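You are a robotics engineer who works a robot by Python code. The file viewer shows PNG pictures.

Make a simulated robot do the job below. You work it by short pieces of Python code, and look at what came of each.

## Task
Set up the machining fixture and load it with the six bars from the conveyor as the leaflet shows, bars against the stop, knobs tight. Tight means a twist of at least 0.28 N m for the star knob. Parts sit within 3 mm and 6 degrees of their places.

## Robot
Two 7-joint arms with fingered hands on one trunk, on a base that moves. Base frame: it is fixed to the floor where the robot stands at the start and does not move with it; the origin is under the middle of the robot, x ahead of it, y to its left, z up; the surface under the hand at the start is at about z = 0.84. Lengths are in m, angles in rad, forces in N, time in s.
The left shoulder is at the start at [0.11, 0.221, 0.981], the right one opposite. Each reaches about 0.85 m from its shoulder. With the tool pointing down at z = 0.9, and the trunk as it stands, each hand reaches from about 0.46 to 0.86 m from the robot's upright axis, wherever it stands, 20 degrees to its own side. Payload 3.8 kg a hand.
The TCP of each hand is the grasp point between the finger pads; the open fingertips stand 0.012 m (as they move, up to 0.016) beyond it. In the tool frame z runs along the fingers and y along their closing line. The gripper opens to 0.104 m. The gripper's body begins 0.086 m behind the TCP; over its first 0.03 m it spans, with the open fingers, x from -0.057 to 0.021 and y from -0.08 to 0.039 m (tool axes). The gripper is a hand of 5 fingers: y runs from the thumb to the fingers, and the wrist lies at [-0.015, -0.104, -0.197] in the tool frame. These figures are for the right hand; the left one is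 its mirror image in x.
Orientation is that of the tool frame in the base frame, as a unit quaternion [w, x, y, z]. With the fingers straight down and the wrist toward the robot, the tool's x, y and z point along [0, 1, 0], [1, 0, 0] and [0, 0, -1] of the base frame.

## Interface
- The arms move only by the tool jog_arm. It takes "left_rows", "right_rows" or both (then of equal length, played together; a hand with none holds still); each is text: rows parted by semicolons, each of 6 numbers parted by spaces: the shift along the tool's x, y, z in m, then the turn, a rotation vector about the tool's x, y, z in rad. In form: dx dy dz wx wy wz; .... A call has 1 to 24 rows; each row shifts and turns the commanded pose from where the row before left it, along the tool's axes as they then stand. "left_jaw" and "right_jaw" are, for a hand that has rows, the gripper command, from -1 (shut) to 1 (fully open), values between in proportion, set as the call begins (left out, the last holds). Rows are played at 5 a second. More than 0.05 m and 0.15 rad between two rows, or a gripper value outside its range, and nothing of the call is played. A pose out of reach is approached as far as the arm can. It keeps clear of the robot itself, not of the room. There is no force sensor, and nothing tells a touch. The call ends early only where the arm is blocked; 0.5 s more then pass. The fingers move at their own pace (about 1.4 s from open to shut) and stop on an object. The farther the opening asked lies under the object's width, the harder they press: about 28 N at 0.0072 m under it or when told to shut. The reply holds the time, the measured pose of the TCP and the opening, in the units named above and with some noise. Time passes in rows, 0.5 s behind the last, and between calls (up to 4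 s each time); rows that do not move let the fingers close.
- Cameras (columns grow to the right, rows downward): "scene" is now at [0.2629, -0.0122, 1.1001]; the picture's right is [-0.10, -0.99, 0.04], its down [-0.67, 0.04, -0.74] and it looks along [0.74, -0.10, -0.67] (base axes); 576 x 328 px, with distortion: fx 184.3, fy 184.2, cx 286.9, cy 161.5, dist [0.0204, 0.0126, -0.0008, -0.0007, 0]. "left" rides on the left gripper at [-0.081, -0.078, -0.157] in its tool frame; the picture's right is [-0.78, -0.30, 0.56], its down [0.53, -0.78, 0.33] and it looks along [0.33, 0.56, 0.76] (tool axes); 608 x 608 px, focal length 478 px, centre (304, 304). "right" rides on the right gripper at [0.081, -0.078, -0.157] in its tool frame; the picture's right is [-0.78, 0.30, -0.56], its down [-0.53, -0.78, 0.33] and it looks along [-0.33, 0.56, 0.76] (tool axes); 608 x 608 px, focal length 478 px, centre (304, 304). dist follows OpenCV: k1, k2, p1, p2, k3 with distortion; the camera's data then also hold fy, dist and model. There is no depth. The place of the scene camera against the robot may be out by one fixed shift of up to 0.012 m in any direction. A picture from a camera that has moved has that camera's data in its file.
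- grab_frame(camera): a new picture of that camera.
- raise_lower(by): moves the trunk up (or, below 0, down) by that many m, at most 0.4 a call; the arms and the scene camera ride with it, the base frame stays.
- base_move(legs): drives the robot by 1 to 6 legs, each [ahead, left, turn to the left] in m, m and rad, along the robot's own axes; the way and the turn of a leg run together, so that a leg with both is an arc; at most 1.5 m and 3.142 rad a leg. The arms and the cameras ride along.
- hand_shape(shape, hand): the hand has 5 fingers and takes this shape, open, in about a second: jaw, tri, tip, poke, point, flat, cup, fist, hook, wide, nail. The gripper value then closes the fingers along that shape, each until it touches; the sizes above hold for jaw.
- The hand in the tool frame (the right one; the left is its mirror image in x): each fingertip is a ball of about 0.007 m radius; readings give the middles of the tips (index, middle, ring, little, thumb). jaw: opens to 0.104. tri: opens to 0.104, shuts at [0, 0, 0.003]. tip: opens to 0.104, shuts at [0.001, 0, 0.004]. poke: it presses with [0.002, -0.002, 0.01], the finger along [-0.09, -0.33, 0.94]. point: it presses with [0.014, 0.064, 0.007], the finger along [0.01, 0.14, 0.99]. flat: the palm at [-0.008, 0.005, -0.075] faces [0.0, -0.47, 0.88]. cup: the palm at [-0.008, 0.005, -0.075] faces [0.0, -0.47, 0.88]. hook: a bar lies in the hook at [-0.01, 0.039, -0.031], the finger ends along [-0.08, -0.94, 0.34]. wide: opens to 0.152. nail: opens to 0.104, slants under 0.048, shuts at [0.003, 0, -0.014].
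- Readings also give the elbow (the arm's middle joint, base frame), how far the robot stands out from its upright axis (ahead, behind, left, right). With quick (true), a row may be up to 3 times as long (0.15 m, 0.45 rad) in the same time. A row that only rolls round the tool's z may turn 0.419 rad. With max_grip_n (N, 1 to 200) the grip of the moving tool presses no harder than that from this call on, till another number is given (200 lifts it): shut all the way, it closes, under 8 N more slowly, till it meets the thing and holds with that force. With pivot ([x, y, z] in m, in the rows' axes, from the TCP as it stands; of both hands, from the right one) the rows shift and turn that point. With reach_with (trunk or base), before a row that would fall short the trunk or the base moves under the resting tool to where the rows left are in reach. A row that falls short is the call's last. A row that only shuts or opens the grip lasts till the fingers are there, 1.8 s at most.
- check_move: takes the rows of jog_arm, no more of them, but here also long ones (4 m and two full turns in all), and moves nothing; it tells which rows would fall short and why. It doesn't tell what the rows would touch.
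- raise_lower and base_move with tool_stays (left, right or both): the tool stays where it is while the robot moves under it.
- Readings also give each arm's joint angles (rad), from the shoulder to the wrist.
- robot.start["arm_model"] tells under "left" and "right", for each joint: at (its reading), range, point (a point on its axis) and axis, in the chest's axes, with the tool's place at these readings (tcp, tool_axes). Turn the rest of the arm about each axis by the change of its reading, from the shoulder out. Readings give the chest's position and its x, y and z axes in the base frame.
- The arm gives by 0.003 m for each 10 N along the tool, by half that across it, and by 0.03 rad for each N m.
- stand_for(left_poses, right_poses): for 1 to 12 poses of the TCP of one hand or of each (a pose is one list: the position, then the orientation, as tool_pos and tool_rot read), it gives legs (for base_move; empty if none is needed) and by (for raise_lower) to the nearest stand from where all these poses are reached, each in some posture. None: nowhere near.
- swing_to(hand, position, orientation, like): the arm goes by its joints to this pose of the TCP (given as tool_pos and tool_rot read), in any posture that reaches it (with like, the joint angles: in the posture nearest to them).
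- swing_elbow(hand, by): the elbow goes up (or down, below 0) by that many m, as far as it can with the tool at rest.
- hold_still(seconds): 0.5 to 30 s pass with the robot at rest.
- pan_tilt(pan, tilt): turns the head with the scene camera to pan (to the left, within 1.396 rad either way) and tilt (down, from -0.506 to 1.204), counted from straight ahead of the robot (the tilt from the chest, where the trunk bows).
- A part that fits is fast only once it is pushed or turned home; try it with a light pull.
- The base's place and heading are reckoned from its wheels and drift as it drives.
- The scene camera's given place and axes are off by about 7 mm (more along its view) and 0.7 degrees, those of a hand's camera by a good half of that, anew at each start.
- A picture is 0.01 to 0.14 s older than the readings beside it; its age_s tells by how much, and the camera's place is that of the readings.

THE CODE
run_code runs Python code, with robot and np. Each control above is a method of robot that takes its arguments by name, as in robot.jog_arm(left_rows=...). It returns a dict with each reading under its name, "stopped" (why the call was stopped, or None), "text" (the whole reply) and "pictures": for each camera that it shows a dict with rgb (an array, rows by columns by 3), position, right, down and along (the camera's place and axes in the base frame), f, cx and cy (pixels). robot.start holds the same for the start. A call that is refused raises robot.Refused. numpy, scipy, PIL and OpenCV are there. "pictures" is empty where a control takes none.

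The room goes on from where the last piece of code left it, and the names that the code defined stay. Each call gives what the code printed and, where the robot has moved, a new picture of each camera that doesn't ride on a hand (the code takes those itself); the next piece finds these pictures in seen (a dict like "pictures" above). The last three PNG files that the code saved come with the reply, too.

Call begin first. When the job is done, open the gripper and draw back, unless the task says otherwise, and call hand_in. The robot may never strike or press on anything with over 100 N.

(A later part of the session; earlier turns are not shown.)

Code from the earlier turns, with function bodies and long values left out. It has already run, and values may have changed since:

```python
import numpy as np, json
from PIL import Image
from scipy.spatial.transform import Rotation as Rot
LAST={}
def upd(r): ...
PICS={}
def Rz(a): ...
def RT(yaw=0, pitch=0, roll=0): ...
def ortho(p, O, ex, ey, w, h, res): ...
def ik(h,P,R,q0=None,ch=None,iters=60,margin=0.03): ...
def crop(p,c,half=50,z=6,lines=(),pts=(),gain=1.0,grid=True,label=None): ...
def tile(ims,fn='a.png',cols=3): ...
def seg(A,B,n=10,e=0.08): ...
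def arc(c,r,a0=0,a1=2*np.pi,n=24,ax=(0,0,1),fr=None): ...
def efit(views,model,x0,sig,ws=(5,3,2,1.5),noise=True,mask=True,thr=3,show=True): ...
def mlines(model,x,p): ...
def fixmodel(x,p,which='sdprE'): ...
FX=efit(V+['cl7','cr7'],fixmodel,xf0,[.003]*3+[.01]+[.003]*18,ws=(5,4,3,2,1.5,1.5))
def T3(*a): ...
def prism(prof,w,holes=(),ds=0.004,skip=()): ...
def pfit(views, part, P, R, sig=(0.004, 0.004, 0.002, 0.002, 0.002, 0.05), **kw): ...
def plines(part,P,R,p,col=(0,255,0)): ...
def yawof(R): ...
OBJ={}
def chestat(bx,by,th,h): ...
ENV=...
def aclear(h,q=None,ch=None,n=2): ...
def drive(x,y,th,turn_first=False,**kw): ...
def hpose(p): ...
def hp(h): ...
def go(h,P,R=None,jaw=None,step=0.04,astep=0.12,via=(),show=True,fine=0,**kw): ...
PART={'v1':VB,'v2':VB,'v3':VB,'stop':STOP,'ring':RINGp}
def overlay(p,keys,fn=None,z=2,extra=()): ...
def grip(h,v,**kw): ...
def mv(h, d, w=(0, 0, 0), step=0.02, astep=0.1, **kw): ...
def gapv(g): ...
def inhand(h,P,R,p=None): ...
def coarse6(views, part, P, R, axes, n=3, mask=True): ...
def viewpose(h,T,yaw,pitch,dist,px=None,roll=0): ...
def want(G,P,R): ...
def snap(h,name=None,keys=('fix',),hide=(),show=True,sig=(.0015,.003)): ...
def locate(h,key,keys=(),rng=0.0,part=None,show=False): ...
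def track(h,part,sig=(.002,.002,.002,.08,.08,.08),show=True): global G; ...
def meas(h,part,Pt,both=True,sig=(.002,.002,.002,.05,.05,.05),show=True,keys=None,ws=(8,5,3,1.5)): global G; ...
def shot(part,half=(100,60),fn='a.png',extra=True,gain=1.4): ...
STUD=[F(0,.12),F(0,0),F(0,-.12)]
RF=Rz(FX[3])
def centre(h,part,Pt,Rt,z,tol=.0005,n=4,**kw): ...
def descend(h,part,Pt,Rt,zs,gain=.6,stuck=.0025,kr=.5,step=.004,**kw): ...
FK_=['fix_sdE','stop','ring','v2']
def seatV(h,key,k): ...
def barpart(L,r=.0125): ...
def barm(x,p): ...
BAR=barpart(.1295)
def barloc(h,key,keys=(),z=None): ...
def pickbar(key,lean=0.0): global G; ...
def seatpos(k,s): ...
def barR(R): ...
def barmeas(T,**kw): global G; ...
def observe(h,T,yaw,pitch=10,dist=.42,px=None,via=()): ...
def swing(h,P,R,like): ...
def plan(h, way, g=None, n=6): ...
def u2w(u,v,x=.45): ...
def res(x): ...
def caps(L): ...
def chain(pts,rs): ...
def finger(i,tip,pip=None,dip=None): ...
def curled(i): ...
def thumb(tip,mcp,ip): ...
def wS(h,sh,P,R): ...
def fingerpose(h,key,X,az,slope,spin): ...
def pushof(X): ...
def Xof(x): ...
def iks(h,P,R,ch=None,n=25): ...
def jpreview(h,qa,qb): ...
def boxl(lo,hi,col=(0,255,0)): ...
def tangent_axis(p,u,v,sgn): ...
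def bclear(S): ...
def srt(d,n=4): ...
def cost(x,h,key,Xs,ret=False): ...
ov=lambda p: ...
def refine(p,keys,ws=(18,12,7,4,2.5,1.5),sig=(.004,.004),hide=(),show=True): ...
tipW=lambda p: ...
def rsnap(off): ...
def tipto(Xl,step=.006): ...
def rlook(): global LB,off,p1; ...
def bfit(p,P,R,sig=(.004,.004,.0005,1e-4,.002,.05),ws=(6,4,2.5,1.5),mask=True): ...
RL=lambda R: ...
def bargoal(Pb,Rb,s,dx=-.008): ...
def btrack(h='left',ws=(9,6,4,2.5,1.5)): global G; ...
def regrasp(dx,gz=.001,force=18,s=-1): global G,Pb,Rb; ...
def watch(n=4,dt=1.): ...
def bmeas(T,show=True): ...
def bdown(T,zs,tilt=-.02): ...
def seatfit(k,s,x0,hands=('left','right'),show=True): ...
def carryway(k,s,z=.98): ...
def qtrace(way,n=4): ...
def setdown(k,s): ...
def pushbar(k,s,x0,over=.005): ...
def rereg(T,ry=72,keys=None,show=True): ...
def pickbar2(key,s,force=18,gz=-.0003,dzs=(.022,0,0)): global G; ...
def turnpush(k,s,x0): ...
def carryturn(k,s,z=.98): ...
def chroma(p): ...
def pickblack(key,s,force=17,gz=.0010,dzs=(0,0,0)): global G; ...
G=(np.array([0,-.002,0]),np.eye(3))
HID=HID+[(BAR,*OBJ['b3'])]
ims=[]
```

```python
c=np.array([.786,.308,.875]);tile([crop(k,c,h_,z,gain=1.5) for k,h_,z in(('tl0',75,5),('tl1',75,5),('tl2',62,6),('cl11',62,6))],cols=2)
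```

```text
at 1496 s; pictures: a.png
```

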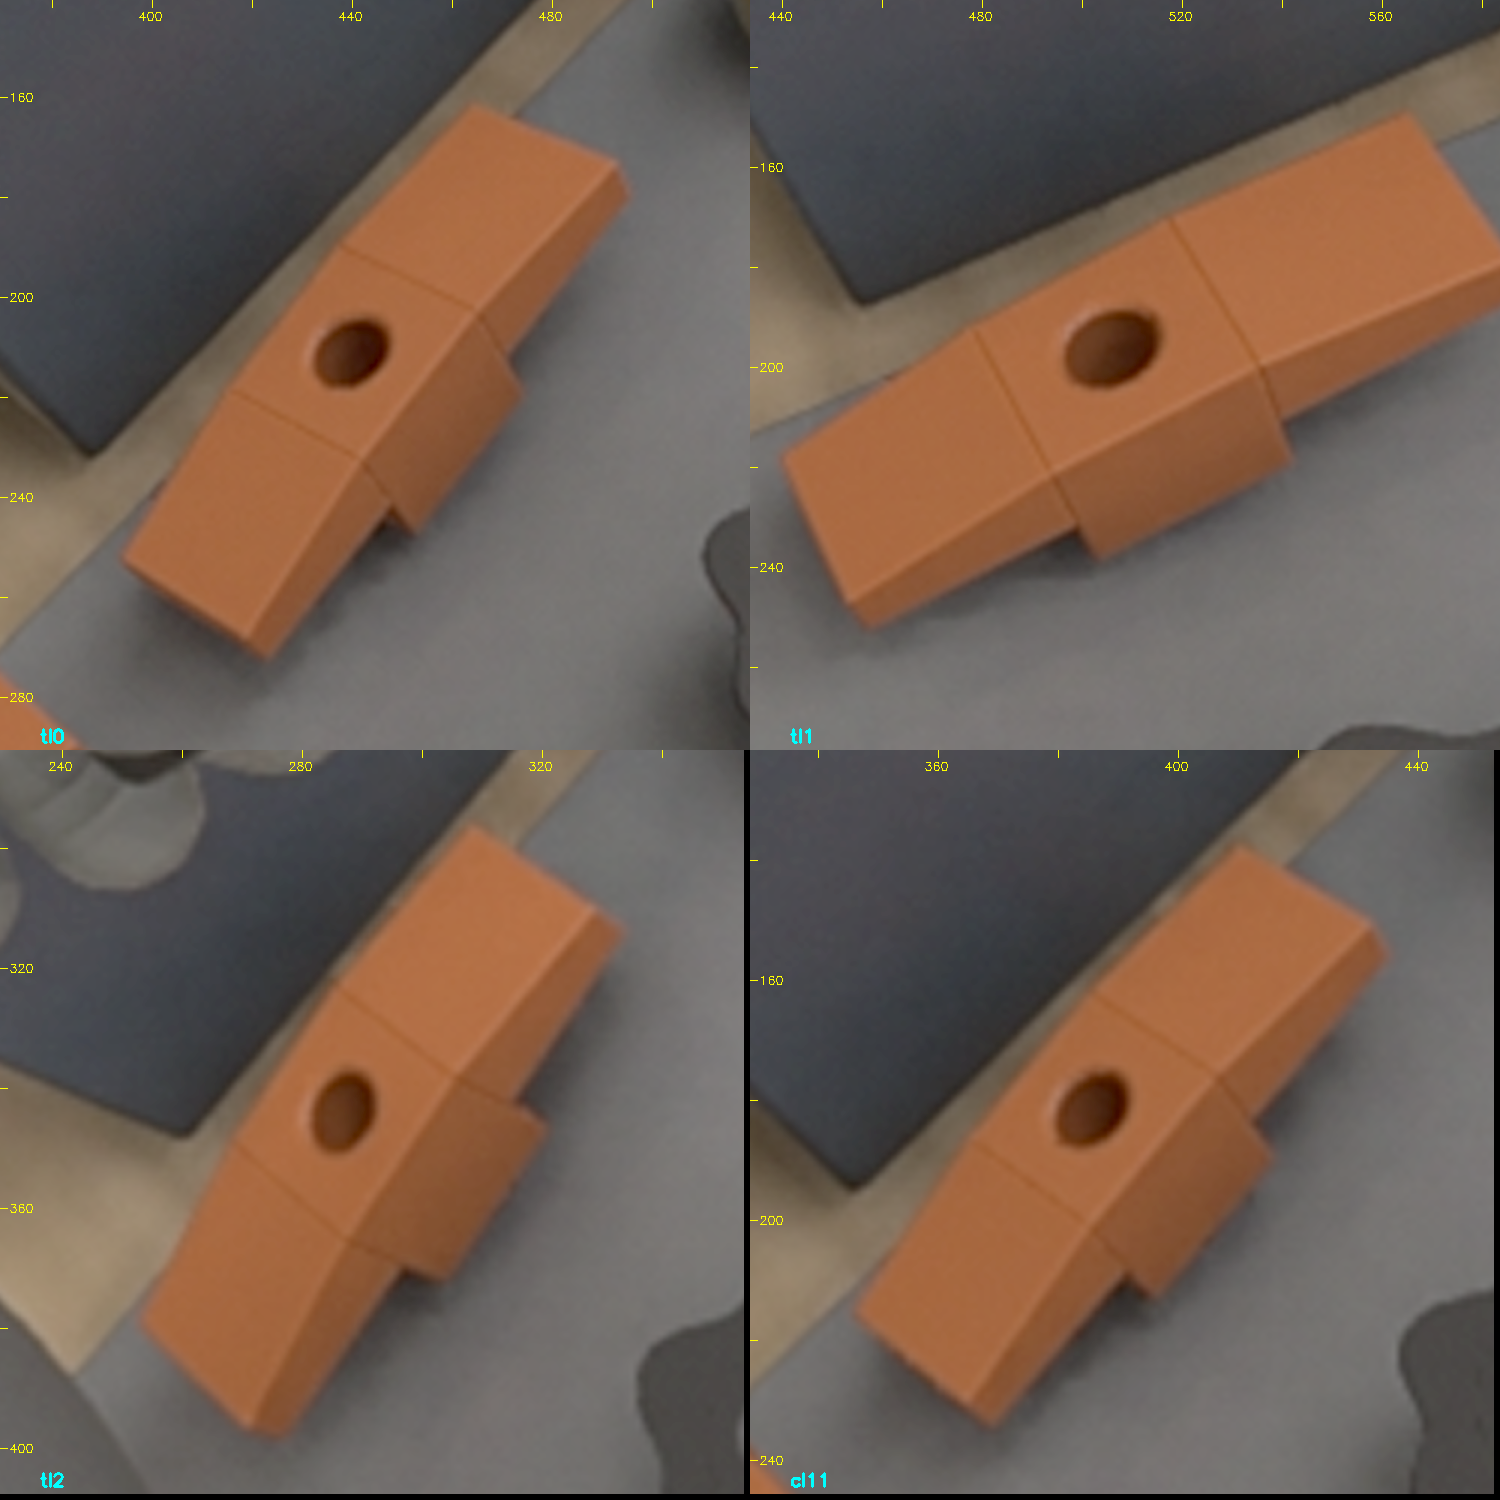

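```python
print(T3('tl0',440,211,'tl1',506,196.5,'tl2',287,344,'cl11',385.7,181.5))
print(T3('tl0',465,203,'tl1',535.6,200,'tl2',306,338.5,'cl11',406.5,176.5))
print(T3('tl0',441.5,232,'tl1',494,221,'tl2',287.5,365,'cl11',385.3,200.7))
print(T3('tl0',437.5,189.5,'tl1',517.5,170,'tl2',285.5,322.5,'cl11',386,161.5))
print(T3('tl0',474,219,'tl1',542.3,219,'tl2',321,346.5,'cl11',416.3,189.5))
print(T3('tl0',423,272.5,'tl1',457.5,252.5,'tl2',276.5,398.5,'cl11',369,234))
print(T3('tl0',394,252,'tl1',440,218,'tl2',253,378,'cl11',346,215))
print(T3('tl0',464,161,'tl1',565.5,149,'tl2',308,296,'cl11',410,137.5))
```

```text
[0.7882 0.309  0.8806] [1.2 0.7 0.6 1.3]
[0.7882 0.309  0.8806]
[0.7779 0.2944 0.8797] [1.4 0.7 0.8 1.5]
[0.7779 0.2944 0.8797]
[0.7745 0.32   0.8804] [1.4 0.6 0.8 1.3]
[0.7745 0.32   0.8804]
[0.8028 0.2977 0.8814] [0.9 0.6 0.3 1. ]
[0.8028 0.2977 0.8814]
[0.7776 0.2945 0.8565] [1.4 0.8 0.6 1.2]
[0.7776 0.2945 0.8565]
[0.7695 0.3487 0.8683] [1.  0.9 0.5 1.1]
[0.7695 0.3487 0.8683]
[0.7964 0.3523 0.8749] [1.1 0.7 0.3 1.3]
[0.7964 0.3523 0.8749]
[0.8066 0.2694 0.8768] [1.2 0.9 0.5 1.5]
[0.8066 0.2694 0.8768]
at 1496 s; pictures: none, as the robot has not moved
```

```python
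def cprof(a,L,H,d,e):return [(-a,0),(a,0),(L,-e),(L,-d),(a,-d),(a,-H),(-a,-H),(-a,-d),(-L,-d),(-L,-e)]
def clpart(w,a,L,H,d,e,r):return prism(cprof(a,L,H,d,e),w,[((0,0,0),r)])
VS=['tl0','tl1','tl2','cl11'];x0=np.array([.7882,.309,.8806,.13,.025,.013,.042,.024,.012,.0045,.0052])
base={}
def clm(x,p):
    R=Rz(x[3]);k=id(p['rgb']);C=R.T@(p['position']-x[:3])
    # visibility decided once, with the start values
    if k not in base:
        base[k]=None
    w,a,L,H,d,e,r=x[4:];pr_=cprof(a,L,H,d,e);o=[]
    E=[((-1,0),(-1,1)),((1,0),(1,1)),((-1,1),(-1,2)),((1,1),(1,2)),((-1,9),(-1,0)),((1,9),(1,0)),((-1,2),(1,2)),((-1,9),(1,9)),((-1,0),(1,0)),((-1,1),(1,1)),((-1,3),(-1,4)),((-1,7),(-1,8)),((-1,5),(-1,6)),((-1,4),(-1,5)),((-1,6),(-1,7))]
    for (s0,i0),(s1,i1) in E:o.append(seg([s0*w/2,*pr_[i0]],[s1*w/2,*pr_[i1]],6,.15))
    o.append(arc((0,0,0),r,n=16));return [(X@R.T+x[:3],Tn@R.T) for X,Tn in o]
x=efit(VS,clm,x0,[.002,.002,.002,.05]+[.002]*7,ws=(5,3,2,1.5));CLP=x[4:];CLAMP=clpart(*CLP)
tile([crop(v,x[:3]-[0,0,.008],h_,z,plines(CLAMP,x[:3],Rz(x[3]),v),gain=1.5) for v,h_,z in zip(efit.views,(75,75,62,62),(4,4,5,5))],cols=2)
OBJ['c1']=(x[:3],Rz(x[3]))
```

```text
fit [0.7887 0.309  0.8803 0.1379 0.0262 0.0131 0.0422 0.024  0.0132 0.0047 0.0056] sd*1e3 [0.9  0.31 1.2  1.49 0.13 0.07 0.18 0.2  0.15 0.17 0.07] n 419 med px 0.14 inl 0.92
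at 1496 s; pictures: a.png
```

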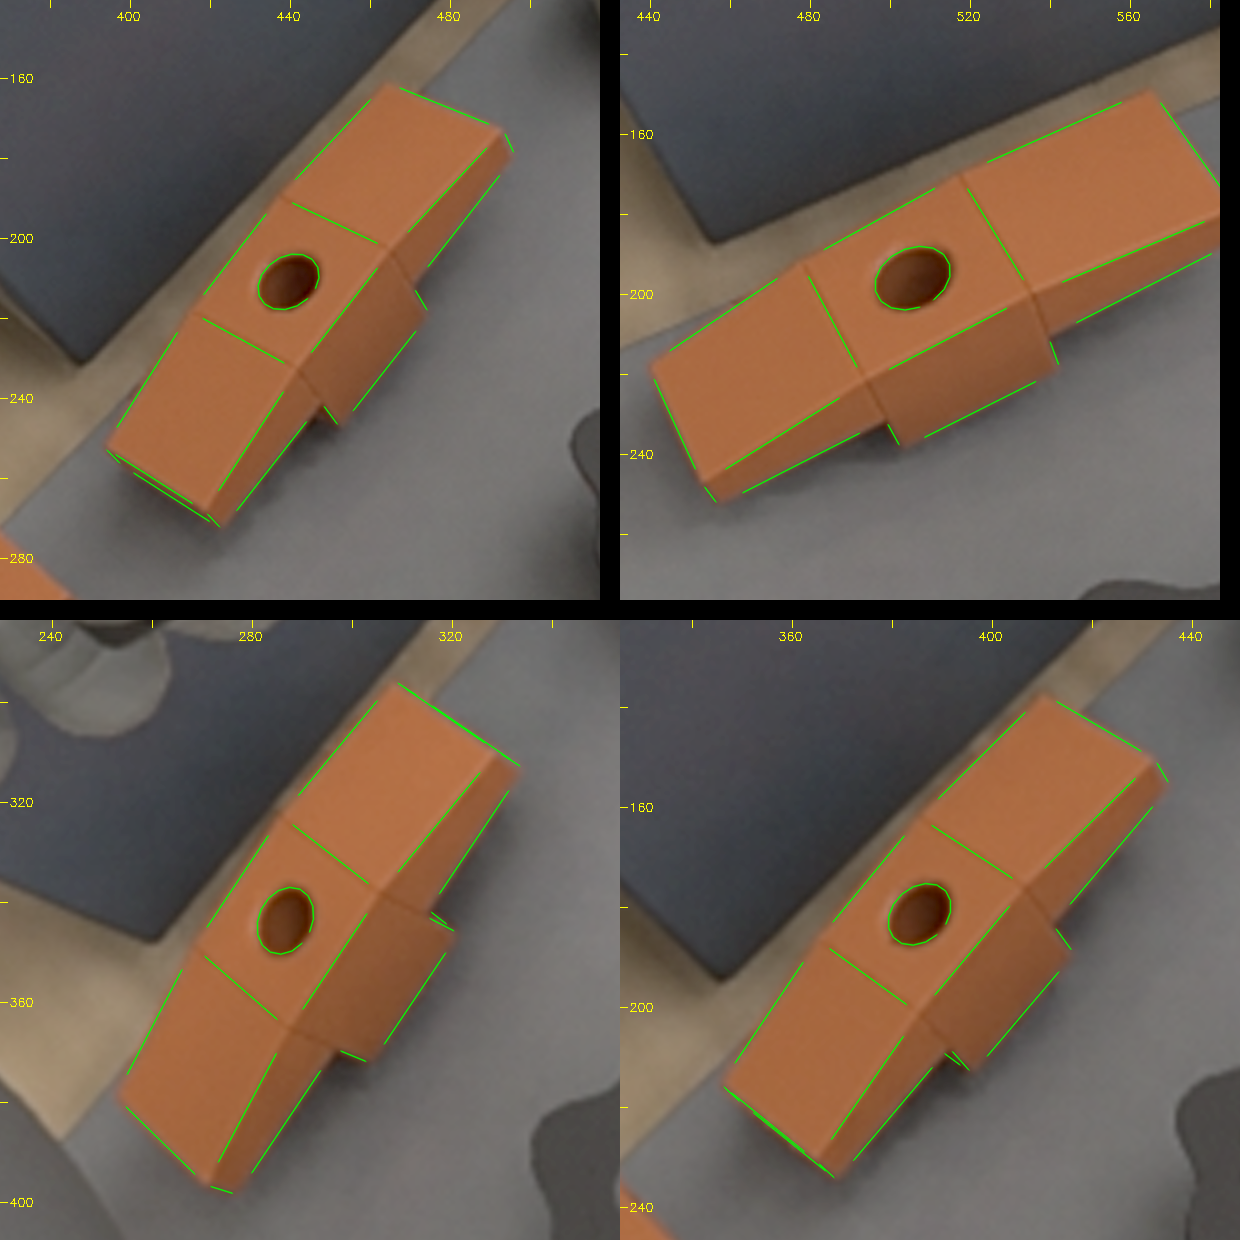

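```python
for k,P0,vs in(('c2',[.789,.4175,.8803],['tl0','tl1','tl3']),('c3',[.789,.527,.8803],['tl2'])):
    P,R=coarse6([PICS[v] for v in vs],CLAMP,np.array(P0),np.eye(3),[([.004,0,0,0,0,0],5),([0,.004,0,0,0,0],5),([0,0,0,0,0,.25],11)],mask=False)
    P,R=pfit(vs,CLAMP,P,R,sig=(.003,.003,.0005,.003,.003,.05),mask=False);OBJ[k]=(P,Rz(yawof(R)));print(k,P,yawof(R))
for k in('c1','c2','c3'):PART[k]=CLAMP
T3('tl0',388,232,'tl1',456,187.5,'tl2',260,348,'cl11',346,195)
q0=np.array([1.2,.5,-.8,1.2,1.,-1.3,.5])
for b,hh in[((.17,.03,.3),.17),((.15,.10,0),.17),((.16,.05,0),.15),((.16,.0,0),.12),((.17,.08,.1),.19)]:
    ch=chestat(*b,hh);o=[]
    for P,R in[(OBJ['c1'][0]-[0,0,.008],RT(.14,.26)),(OBJ['c2'][0],RT(0)),(OBJ['c3'][0],RT(0)),(np.array([.495,0,.97]),RT(0)),(np.array([.495,-.12,.97]),RT(0)),(np.array([.495,-.24,.92]),RT(0))]:
        q,e=ik('left',P,R,q0,ch);o.append((round(q[1],1),round(q[3],2),round(e*1e3),aclear('left',q,ch,1)[0]))
    print(b,hh,[tuple(map(str,a)) for a in o])
```

```text
fit [ 0.7894  0.4187  0.8805  0.0019 -0.0021  0.0012] sd*1e3 [0.45 0.39 0.36 2.56 2.49 2.52] n 339 med px 0.18 inl 0.92
c2 [0.7894 0.4187 0.8805] 0.05122333223796395
fit [ 0.7883  0.5296  0.8804 -0.0001 -0.0005  0.01  ] sd*1e3 [0.79 0.83 0.46 2.47 2.75 3.24] n 104 med px 0.11 inl 0.96
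c3 [0.7883 0.5296 0.8804] -0.09001364336224792
[0.8396 0.3419 0.8415] [1.  0.9 0.3 1.4]
(0.17, 0.03, 0.3) 0.17 [('0.5', '1.42', '0', "('conv', 42)"), ('0.4', '1.0', '0', "('conv', 67)"), ('0.4', '0.49', '0', "('lwall', 25)"), ('0.1', '2.18', '0', "('conv', 35)"), ('-0.3', '1.8', '0', "('conv', 53)"), ('-0.4', '1.6', '154', "('conv', 6)")]
(0.15, 0.1, 0) 0.17 [('0.7', '1.67', '0', "('conv', 24)"), ('0.8', '1.41', '0', "('lwall', 14)"), ('0.9', '1.2', '0', "('lwall', -4)"), ('0.1', '2.1', '0', "('conv', 90)"), ('-0.3', '1.63', '0', "('conv', 71)"), ('-0.4', '1.3', '159', "('conv', 65)")]
(0.16, 0.05, 0) 0.15 [('0.9', '1.77', '0', "('conv', 25)"), ('1.0', '1.45', '0', "('lwall', 40)"), ('1.0', '1.18', '0', "('lwall', 25)"), ('0.3', '2.29', '0', "('conv', 99)"), ('-0.1', '1.87', '0', "('conv', 96)"), ('-0.4', '1.45', '78', "('conv', 114)")]
(0.16, 0.0, 0) 0.12 [('1.0', '1.83', '0', "('conv', 25)"), ('1.0', '1.43', '0', "('conv', 34)"), ('1.0', '1.08', '0', "('lwall', 25)"), ('0.4', '2.45', '0', "('conv', 101)"), ('0.0', '2.07', '0', "('conv', 113)"), ('-0.4', '1.6', '0', "('conv', 71)")]
(0.17, 0.08, 0.1) 0.19 [('0.6', '1.58', '0', "('conv', 42)"), ('0.7', '1.31', '0', "('lwall', 40)"), ('0.8', '1.06', '0', "('lwall', 25)"), ('0.1', '2.12', '0', "('conv', 81)"), ('-0.3', '1.68', '0', "('conv', 61)"), ('-0.4', '1.43', '142', "('conv', 30)")]
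at 1496 s; pictures: none, as the robot has not moved
```

```python
print(ENV);ENV['conv']=([.4245,.15,.84],[.587,.575,.917]);ENV['motor']=([.587,.525,.87],[.635,.575,.917]);ENV['stand']=([.838,-.086,.84],[1.03,.343,.945]);ENV['bars']=([.43,-.28,.86],[.56,.04,.909])
qr=np.array([1.45,1.2,-1.39,1.96,2.,-.9,-.75])
for b,hh in[((.14,0,0),.19),((.14,0,0),.15),((.16,-.03,0),.15),((.16,-.06,0),.12),((.13,0,0),.10)]:
    ch=chestat(*b,hh);o=[]
    for P,R in[(OBJ['c3'][0],RT(0,.15)),(np.array([.495,0,.97]),RT(0)),(np.array([.495,-.12,.97]),RT(0)),(np.array([.495,-.24,.92]),RT(0))]:
        q,e=ik('left',P,R,q0,ch);o.append('%.1f %.2f e%d'%(q[1],q[3],e*1e3))
    for yaw,dist in((72,.42),(100,.45)):
        q,e=ik('right',*viewpose('right',[.495,0,.93],yaw,10,dist),qr,ch);o.append('R %.1f %.2f e%d'%(q[1],q[3],e*1e3))
    print(b,hh,o)
```

```text
{'table': ([0.378, -2, 0.8], [1.04, 0.6, 0.8438]), 'stand': ([0.834, -0.086, 0.84], [1.03, 0.342, 0.945]), 'back': ([1.045, -2, 0], [2, 2, 3]), 'lwall': ([-2, 0.615, 0], [2, 2, 3]), 'conv': ([0.424, 0.15, 0.8755], [0.586, 0.57, 0.9375]), 'plate': ([0.41, -0.345, 0.84], [0.609, 0.095, 0.8636]), 'stud1': ([0.4905, -0.0045, 0.86], [0.4995, 0.0045, 0.9385]), 'stud2': ([0.4905, -0.1245, 0.86], [0.4995, -0.11549999999999999, 0.9385]), 'stud3': ([0.4905, -0.2445, 0.86], [0.4995, -0.2355, 0.9385]), 'stop': ([0.56, -0.3, 0.86], [0.583, 0.06, 0.906]), 'pump': ([0.44, -0.85, 0.84], [0.6, -0.69, 1.08])}
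(0.14, 0, 0) 0.19 ['0.9 0.82 e0', '0.4 2.34 e0', '0.1 1.98 e0', '-0.3 1.47 e0', 'R 1.7 2.22 e0', 'R 1.1 1.50 e0']
(0.14, 0, 0) 0.15 ['1.0 1.01 e0', '0.5 2.39 e0', '0.0 2.02 e0', '-0.4 1.53 e0', 'R 1.7 2.24 e0', 'R 1.1 1.53 e0']
(0.16, -0.03, 0) 0.15 ['1.1 1.00 e0', '0.6 2.48 e7', '0.1 2.16 e0', '-0.3 1.71 e0', 'R 1.7 2.35 e0', 'R 1.1 1.67 e0']
(0.16, -0.06, 0) 0.12 ['1.1 0.95 e0', '0.6 2.48 e26', '0.2 2.27 e0', '-0.2 1.86 e0', 'R 1.6 2.38 e0', 'R 1.0 1.70 e0']
(0.13, 0, 0) 0.1 ['1.1 1.12 e0', '0.4 2.38 e0', '0.0 2.01 e0', '-0.4 1.55 e0', 'R 1.7 2.19 e0', 'R 1.0 1.50 e0']
at 1496 s; pictures: none, as the robot has not moved
```

```python
go('left',np.array([.47,-.08,1.04]),RT(-1.),via=[(np.array([.6,-.15,1.03]),RT(-1.4))],jaw=gapv(.05))
go('right',np.array([.50,-.42,1.04]),RT(1.4,.15))
drive(.14,0,0);rereg([.49,-.06,.89],ry=95)
way=[(np.array([.66,.2,1.03]),RT(0,.1)),(np.array([.74,.42,.98]),RT(0,.15))];qtrace(way);plan('left',way)
```

```text
left at [ 0.4697 -0.0814  1.0399] err [-0.3 -1.4 -0.1] [ 0.04  0.24 -0.23] gap 0.0491 q [0.969, 0.798, -0.731, 2.201, 1.255, -1.436, 0.136] [('conv', 143), ('table', 183)]
right at [ 0.499  -0.4171  1.0414] err [-1.   2.9  1.4] [ 0.12  0.14 -0.13] gap 0.0971 q [1.414, 1.365, -1.257, 1.765, 2.238, -1.253, -1.108] [('pump', 132), ('table', 320)]
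 observer right [ 0.5869 -0.2712  1.0175] [('stop', 95), ('bars', 104)] [('pump', 196), ('stop', 263)] [-1.  0.  1.]
fit [ 0.0008  0.0021  0.0002 -0.0003] sd*1e3 [0.39 0.37 0.3  0.69] n 755 med px 0.35 inl 0.76
base [ 0.1374 -0.0002  0.0022]
   q [ 0.92  0.91 -0.7   2.09  0.72 -1.5   0.83] e 0.000
   q [ 0.79  1.12 -0.57  1.55  1.03 -0.97  0.27] e 0.000
 plan q [ 0.79  1.12 -0.57  1.55  1.03 -0.97  0.26] err 0.0000 [('a_lwall', 60), ('stand', 89), ('leaf', 89), ('conv', 103)] | every row is in reach
at 1509 s; pictures: scene, a.png
```

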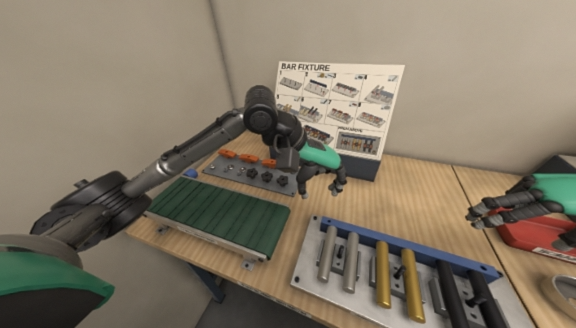

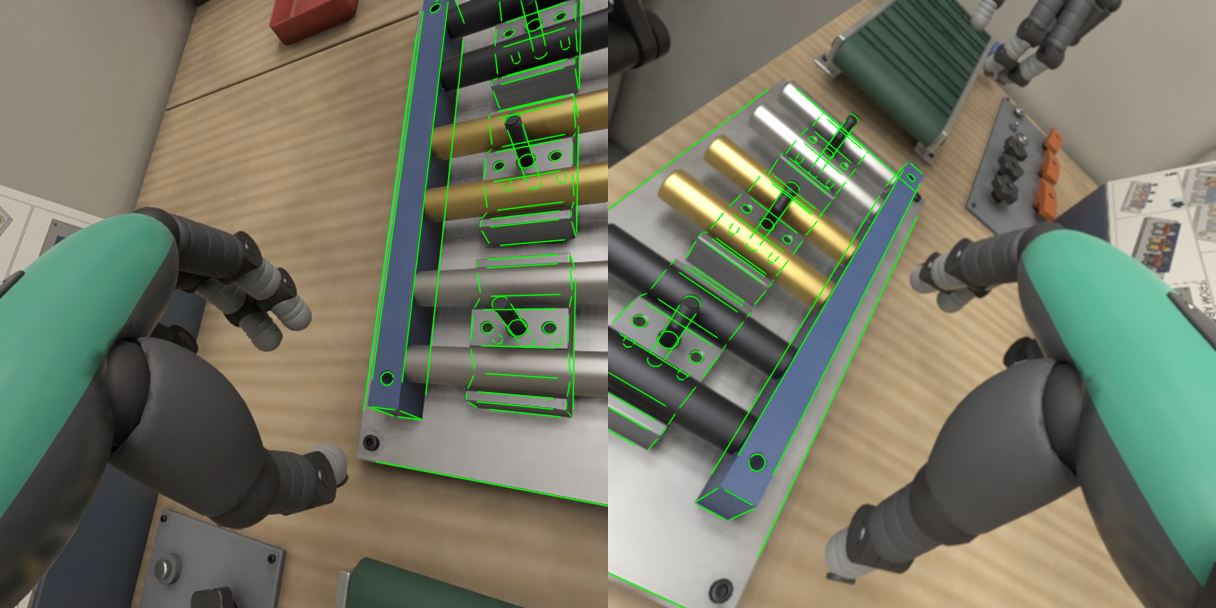

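```python
go('left',*way[0]);upd(robot.swing_elbow(hand='left',by=-.03));print(LAST['left_joint angles'],LAST['left_elbow'],aclear('left'))
way=[(np.array([.74,.42,.98]),RT(0,.15)),(OBJ['c3'][0]+[0,0,.04],RT(-.09,.1)),(OBJ['c3'][0]+[0,0,-.006],RT(-.09,.1))]
for i in(1,2,3):plan('left',way[:i],g=.045)
```

```text
left at [0.6595 0.1984 1.0306] err [-0.5 -1.6  0.6] [-0.07 -0.19  0.16] gap 0.0491 q [0.901, 0.902, -0.682, 2.096, 0.709, -1.499, 0.829] [('lwall', 100), ('conv', 119)]
[0.791, 0.798, -0.539, 2.096, 0.632, -1.571, 0.737] [0.4069, 0.2926, 1.0578] [('conv', 94), ('lwall', 119)]
 plan q [ 0.67  1.   -0.34  1.55  0.94 -1.07  0.19] err 0.0000 [('a_lwall', 76), ('stand', 90), ('leaf', 91), ('conv', 106)] | every row is in reach
 plan q [ 1.05  0.78 -0.41  0.7   1.13 -0.98 -0.56] err 0.0000 [('a_lwall', 14), ('lwall', 14), ('table', 63), ('stand', 90)] | every row is in reach
 plan q [ 1.04  0.72 -0.39  0.56  1.16 -0.9  -0.67] err 0.0000 [('a_lwall', 14), ('lwall', 14), ('table', 17), ('motor', 81)] | every row is in reach
at 1516 s; pictures: scene
```

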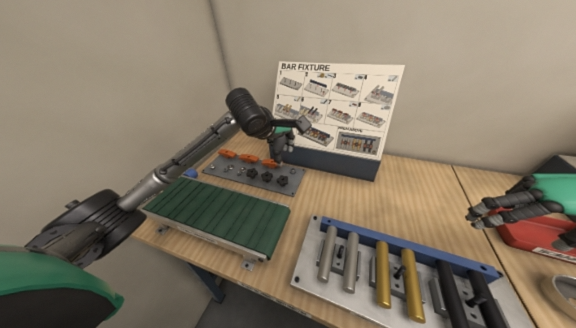

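```python
Rg=RT(.10,.05);P3=OBJ['c3'][0]
go('left',*way[0],jaw=gapv(.046));print(LAST['left_elbow'])
plan('left',[(P3+[-.01,-.01,.05],Rg),(P3+[0,0,-.006],Rg)],g=.046)
go('left',P3+[-.01,-.015,.05],Rg,step=.025);print(LAST['left_elbow'])
P,R,p=locate('left','c3',rng=.004);OBJ['c3']=(P,R)
tile([crop(p,(304,304),304,1,plines(CLAMP,P,R,p),gain=1.3),crop(p,P,100,3,plines(CLAMP,P,R,p),gain=1.3)])
```

```text
left at [0.7384 0.419  0.9805] err [-1.6 -1.   0.5] [-0.21  0.3  -0.2 ] gap 0.0471 q [0.663, 0.993, -0.326, 1.546, 0.941, -1.077, 0.176] [('lwall', 77), ('conv', 139)]
[0.3796, 0.3461, 1.0807]
 plan q [ 1.01  0.72 -0.43  0.66  0.96 -0.89 -0.31] err 0.0000 [('table', 18), ('lwall', 29), ('a_lwall', 37), ('motor', 86)] | every row is in reach
left at [0.7786 0.5183 0.9305] err [0.3 3.7 0.1] [ 0.17 -0.01  0.12] gap 0.0471 q [0.948, 0.822, -0.407, 0.941, 0.925, -1.031, -0.131] [('lwall', 49), ('conv', 116)]
[0.4262, 0.2917, 1.0921]
 located c3 [0.7883 0.5303 0.8791] moved [ 0.   0.7 -1.2] yaw -0.092 med 0.22 n 95
at 1523 s; pictures: scene, a.png
```

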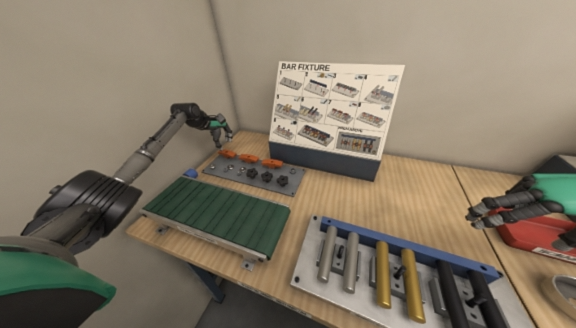

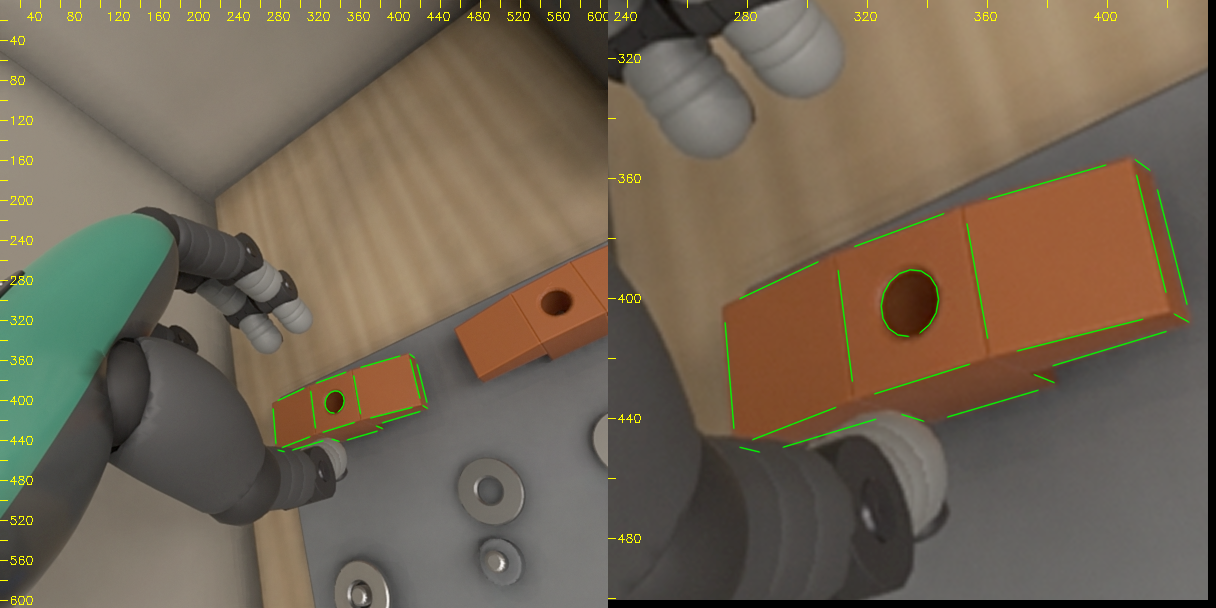

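```python
def pickpart(key,Rg,g0,force,dzs=(.02,0,0),part=None,lift=.03,sig=(.002,.002,.0007,.002,.002,.05)):
    # g0: wanted place of the part's origin in the tool frame
    global G
    part=part or PART[key];P,R=OBJ[key]
    for dz in dzs:
        p=snap('left',keys=());P,R=pfit([p],part,P,R,sig=sig,ws=(7,4,2.5,1.5),noise=False,show=False);R=Rz(yawof(R))
        T=P-Rg@np.array(g0)+[0,0,dz];e=T-hpose(p)[0];print('  at',P,'yaw %.3f'%yawof(R),'med %.2f n %d'%(np.median(np.abs(efit.r)),len(efit.r)),'move',np.round(e*1e3,1))
        if np.linalg.norm(e)>.028 and dz==0:raise Exception('too far')
        if np.linalg.norm(e)>.0008:mv('left',e,Rot.from_matrix(Rg@hpose(p)[1].T).as_rotvec(),step=.008)
    OBJ[key]=(P,R);grip('left',-1,max_grip_n=force);G=inhand('left',P,R);return P,R
P,R=pickpart('c3',RT(.03,0),(0,-.002,-.0045),14)
G=inhand('left',P,Rz(.02));P,R,p=track('left',CLAMP);mv('left',[0,0,.012],step=.004);P,R,p=track('left',CLAMP)
Image.fromarray(crop(p,P,130,4,plines(CLAMP,P,R,p),gain=1.3)).save('a.png')
```

```text
at [0.7885 0.5305 0.8786] yaw -0.092 med 0.18 n 92 move [ 11.3  12.1 -36.6]
  at [0.7879 0.5301 0.8793] yaw -0.089 med 0.18 n 85 move [ -1.    0.8 -18.6]
  at [0.7881 0.5303 0.8789] yaw -0.086 med 0.24 n 82 move [ 0.5 -0.7  1.1]
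gap 0.0214 [[-0.0079, 0.0154, 0.0039], [0.0083, 0.017, 0.0026], [0.0252, -0.0071, -0.0599], [0.0365, -0.0072, -0.0671], [0.0008, -0.0196, 0.0024]]
 G [-0.2 -1.8 -5. ] tilt [ 0.007 -0.001] yaw -0.063 z 0.8798 gap 0.0214 med 0.18 n 61
 G [-0.1 -1.9 -5. ] tilt [0.012 0.017] yaw -0.062 z 0.8917 gap 0.0207 med 0.16 n 60
at 1535 s; pictures: scene, a.png
```

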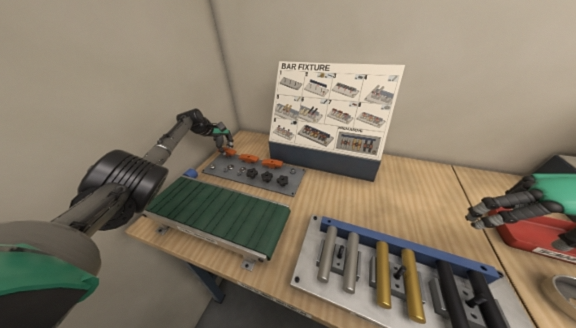

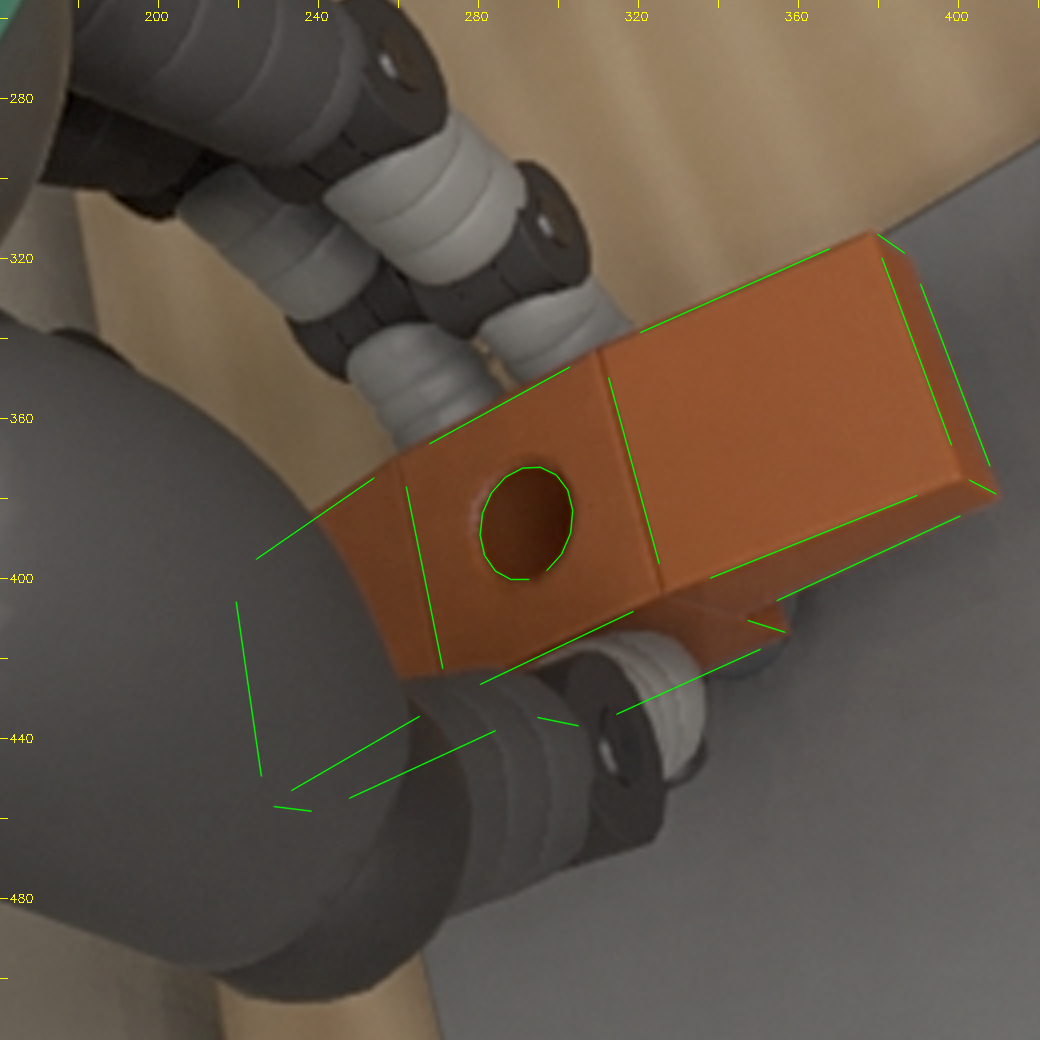

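```python
mv('left',[0,0,.025],step=.006);P,R,p=track('left',CLAMP)
observe('right',[.495,0,.935],95,10,.40)
ZC=.9088+.0132
def clampT(k):return np.r_[STUD[k][:2],ZC]
Tc=clampT(0);Ph,Rh=want(G,Tc+[0,0,.06],RF);P0,R0_=hp('left')
way=[(np.r_[P0[0]-.02,P0[1]-.02,.99],R0_),(np.array([.66,.25,1.0]),RT(0,0)),(np.array([.56,.06,1.0]),Rh),(Ph,Rh)];qtrace(way+[want(G,Tc,RF)]);plan('left',way,g=.025)
```

```text
G [-0.2 -1.5 -4.7] tilt [0.018 0.007] yaw -0.068 z 0.9156 gap 0.0203 med 0.15 n 60
 observer right [ 0.5907 -0.1959  1.0497] [('stop', 123), ('bars', 124)] [('pump', 194), ('stud3', 258)] [-1.  1. -1.]
   q [ 1.07  0.84 -0.41  0.96  0.95 -1.23 -0.19] e 0.000
   q [ 0.72  0.88 -0.47  2.01  0.76 -1.52  0.63] e 0.000
   q [ 0.88  0.48 -0.89  2.25  0.41 -1.98  1.14] e 0.000
   q [ 1.21  0.44 -1.34  2.3   0.59 -1.98  1.62] e 0.000
   q [ 1.13  0.48 -1.48  2.26  0.45 -1.86  1.65] e 0.000
 plan q [ 1.21  0.44 -1.34  2.3   0.59 -1.98  1.62] err 0.0000 [('stud1', 30), ('a_lwall', 32), ('lwall', 32), ('a_conv', 45)] | every row is in reach
at 1541 s; pictures: scene
```

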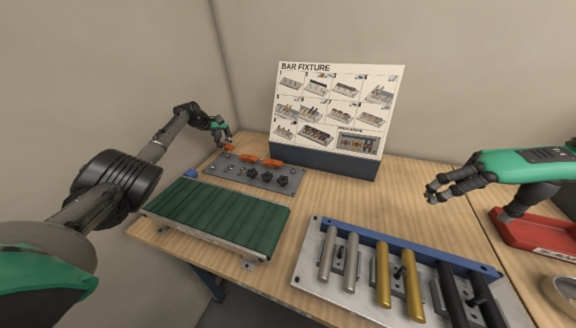

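```python
go('left',*way[1],via=way[:1],step=.025);upd(robot.swing_elbow(hand='left',by=.09));print(LAST['left_joint angles'],LAST['left_elbow'],aclear('left'))
qtrace(way[2:]);go('left',*way[3],via=way[2:3],step=.02)
P,R=meas('left',CLAMP,Tc);shot(CLAMP,(120,75))
```

```text
left at [0.6588 0.2502 1.0041] err [-1.2  0.2  4.1] [-0.07 -0.31 -0.01] gap 0.0207 q [0.726, 0.913, -0.485, 2.018, 0.771, -1.496, 0.648] [('lwall', 95), ('conv', 116)]
[1.199, 1.159, -1.073, 2.016, 0.967, -1.264, 0.846] [0.4014, 0.3595, 1.1577] [('lwall', 60), ('conv', 191)]
   q [ 1.25  0.66 -1.23  2.25  0.7  -1.8   1.43] e 0.000
   q [ 1.22  0.44 -1.35  2.3   0.6  -1.97  1.63] e 0.000
left at [ 0.4981 -0.0004  0.9747] err [ 1.3 -0.9 -2.6] [-0.02 -0.01 -0.07] gap 0.0196 q [1.333, 0.456, -1.449, 2.292, 0.679, -1.902, 1.716] [('conv', 128), ('table', 202)]
 off mm [ 1.1 -4.3 60.8] tilt [ 0.014 -0.047] yaw 0.027 G [-1.6 -2.9 -7.2] gap 0.0196 med 0.20 n 134
at 1554 s; pictures: scene, a.png
```

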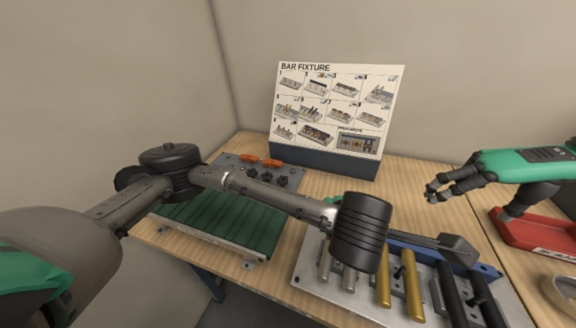

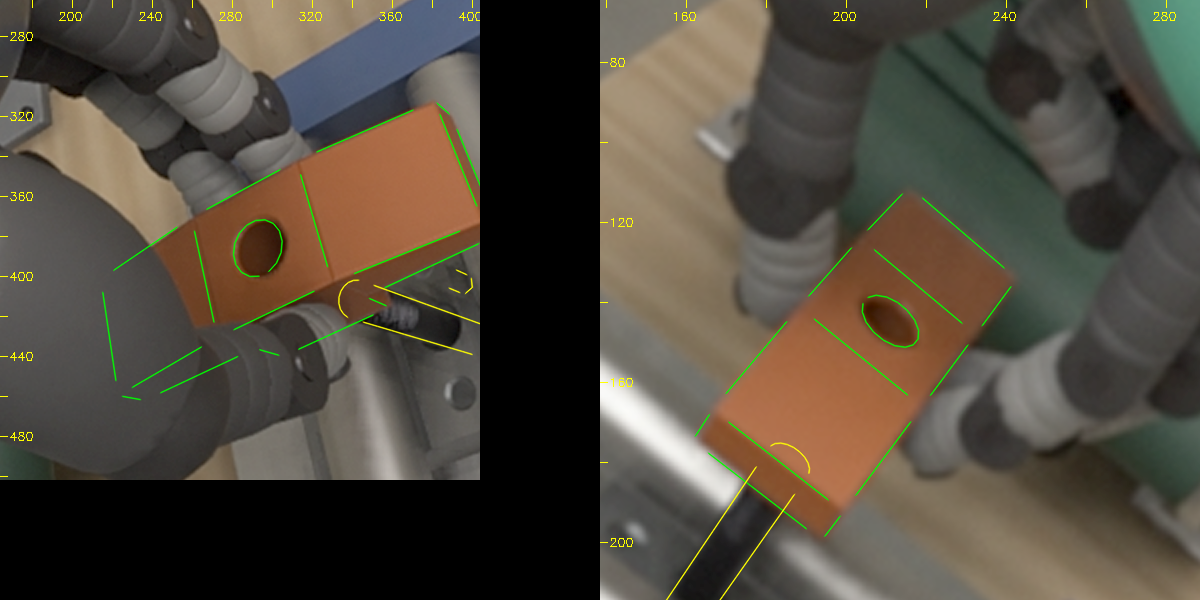

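```python
vs=meas.last[2];print([np.round((hpose(v)[0]-v['raw_hp'][0])*1e3,1) for v in vs])
ex=lambda v:plines(CLAMP,P,R,v,(255,0,0))+sum([plines(*h_,v,(0,255,255)) for h_ in HID],[])
tile([overlay(v,FK_,z=1,extra=ex(v)) for v in vs]+[crop(vs[0],np.r_[STUD[0][:2],.91],100,3,mlines(lambda x,p:fixmodel(FX,p,'s'),None,vs[0])+plines(PART['v1'],*OBJ['v1'],vs[0])+ex(vs[0]),gain=1.4),crop(vs[1],np.r_[STUD[0][:2],.93],100,3,mlines(lambda x,p:fixmodel(FX,p,'s'),None,vs[1])+plines(PART['v1'],*OBJ['v1'],vs[1])+ex(vs[1]),gain=1.4)],cols=2)
```

```text
[array([-0.1, -0. , -1.1]), array([-0.3,  0.8,  0.5])]
at 1554 s; pictures: a.png
```

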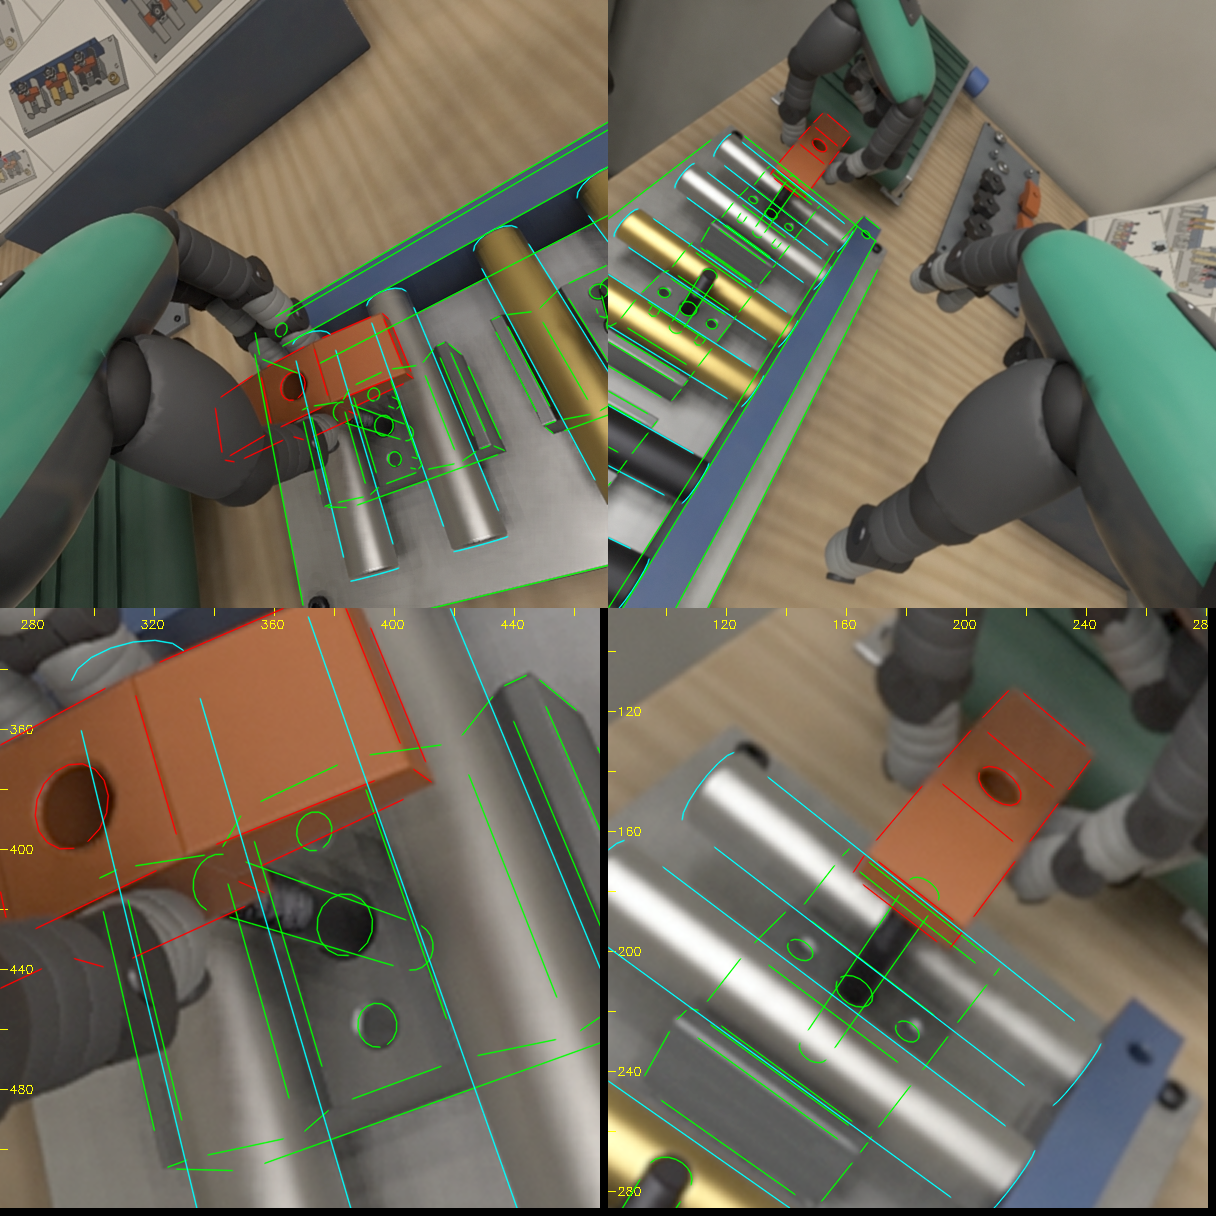

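```python
centre('left',CLAMP,Tc,RF,.0445,tol=.0005,n=4)
ok=descend('left',CLAMP,Tc,RF,[.039,.035,.029]);shot(CLAMP,(120,75));print(ok)
```

```text
off mm [-1.   1.4 44.9] tilt [-0.012  0.002] yaw -0.022 G [-1.2 -2.9 -7.1] gap 0.0196 med 0.24 n 130
 off mm [-0.4 -0.1 45.3] tilt [0.002 0.003] yaw -0.007 G [-1.4 -3.2 -7.6] gap 0.0196 med 0.24 n 129
 off mm [ 0.4 -0.1 37.7] tilt [ 0.009 -0.002] yaw 0.013 G [-1.4 -2.6 -6.8] gap 0.0196 med 0.20 n 130
 off mm [ 0.3  0.6 35.4] tilt [0.006 0.004] yaw 0.017 G [-1.4 -2.7 -6.9] gap 0.0196 med 0.22 n 136
 off mm [ 0.   0.5 29.3] tilt [ 0.015 -0.005] yaw 0.001 G [-0.8 -2.6 -6.2] gap 0.019 med 0.37 n 140
True
at 1566 s; pictures: scene, a.png
```

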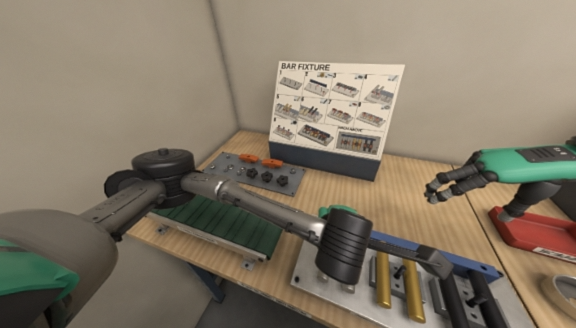

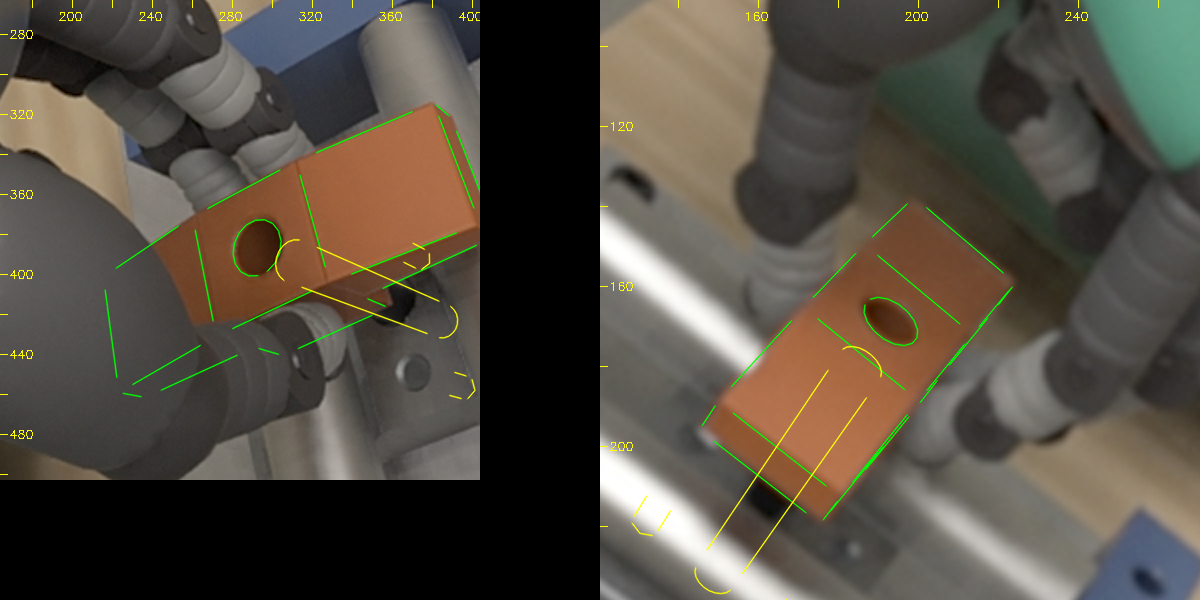

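```python
ok=descend('left',CLAMP,Tc,RF,[.019,.009,.003,-.0008],step=.005,stuck=.003);print(ok)
def restfit(part,P,R,sig=(.002,.002,.002,.03,.03,.05),hands=('left','right'),Pt=None):
    vs=[snap(h,keys=FK_,hide=[(part,P,R)]+HID,show=False) for h in hands];Pt=P if Pt is None else Pt
    P,R=pfit(vs,part,P,R,sig=sig,ws=(7,4,2.5,1.5),noise=False,show=False);meas.last=(P,R,vs)
    print(' rest off',np.round((P-Pt)*1e3,1),'tilt',np.round(R[:2,2],3),'yaw %.3f'%yawof(R),'med %.2f n %d'%(np.median(np.abs(efit.r)),len(efit.r)));return P,R
if ok:
    grip('left',gapv(.045),max_grip_n=200);mv('left',[0,0,.04],step=.012);P,R=restfit(CLAMP,Tc,RF)
shot(CLAMP,(100,75))
```

```text
off mm [-0.2 -0.4 18.4] tilt [0.001 0.062] yaw -0.034 G [-1.  -2.1 -5.4] gap 0.0193 med 0.27 n 126
 off mm [0.1 0.2 9. ] tilt [ 0.002 -0.003] yaw 0.007 G [-0.7 -2.6 -5.4] gap 0.0189 med 0.24 n 139
 off mm [ 0.2 -0.8  3.4] tilt [0.002 0.007] yaw 0.018 G [-1.7 -2.6 -6.3] gap 0.0191 med 0.19 n 139
 off mm [ 0.4 -0.5  0.3] tilt [0.012 0.006] yaw -0.002 G [-1.2 -2.5 -6.2] gap 0.0191 med 0.21 n 132
True
gap 0.0444 [[-0.0089, 0.0293, 0.0038], [0.0091, 0.0303, 0.0041], [0.0247, -0.006, -0.0558], [0.0365, -0.0082, -0.0625], [0.0, -0.0305, 0.0035]]
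 rest off [ 0.5 -0.5  0.3] tilt [0.015 0.008] yaw -0.004 med 0.22 n 184
at 1581 s; pictures: scene, a.png
```

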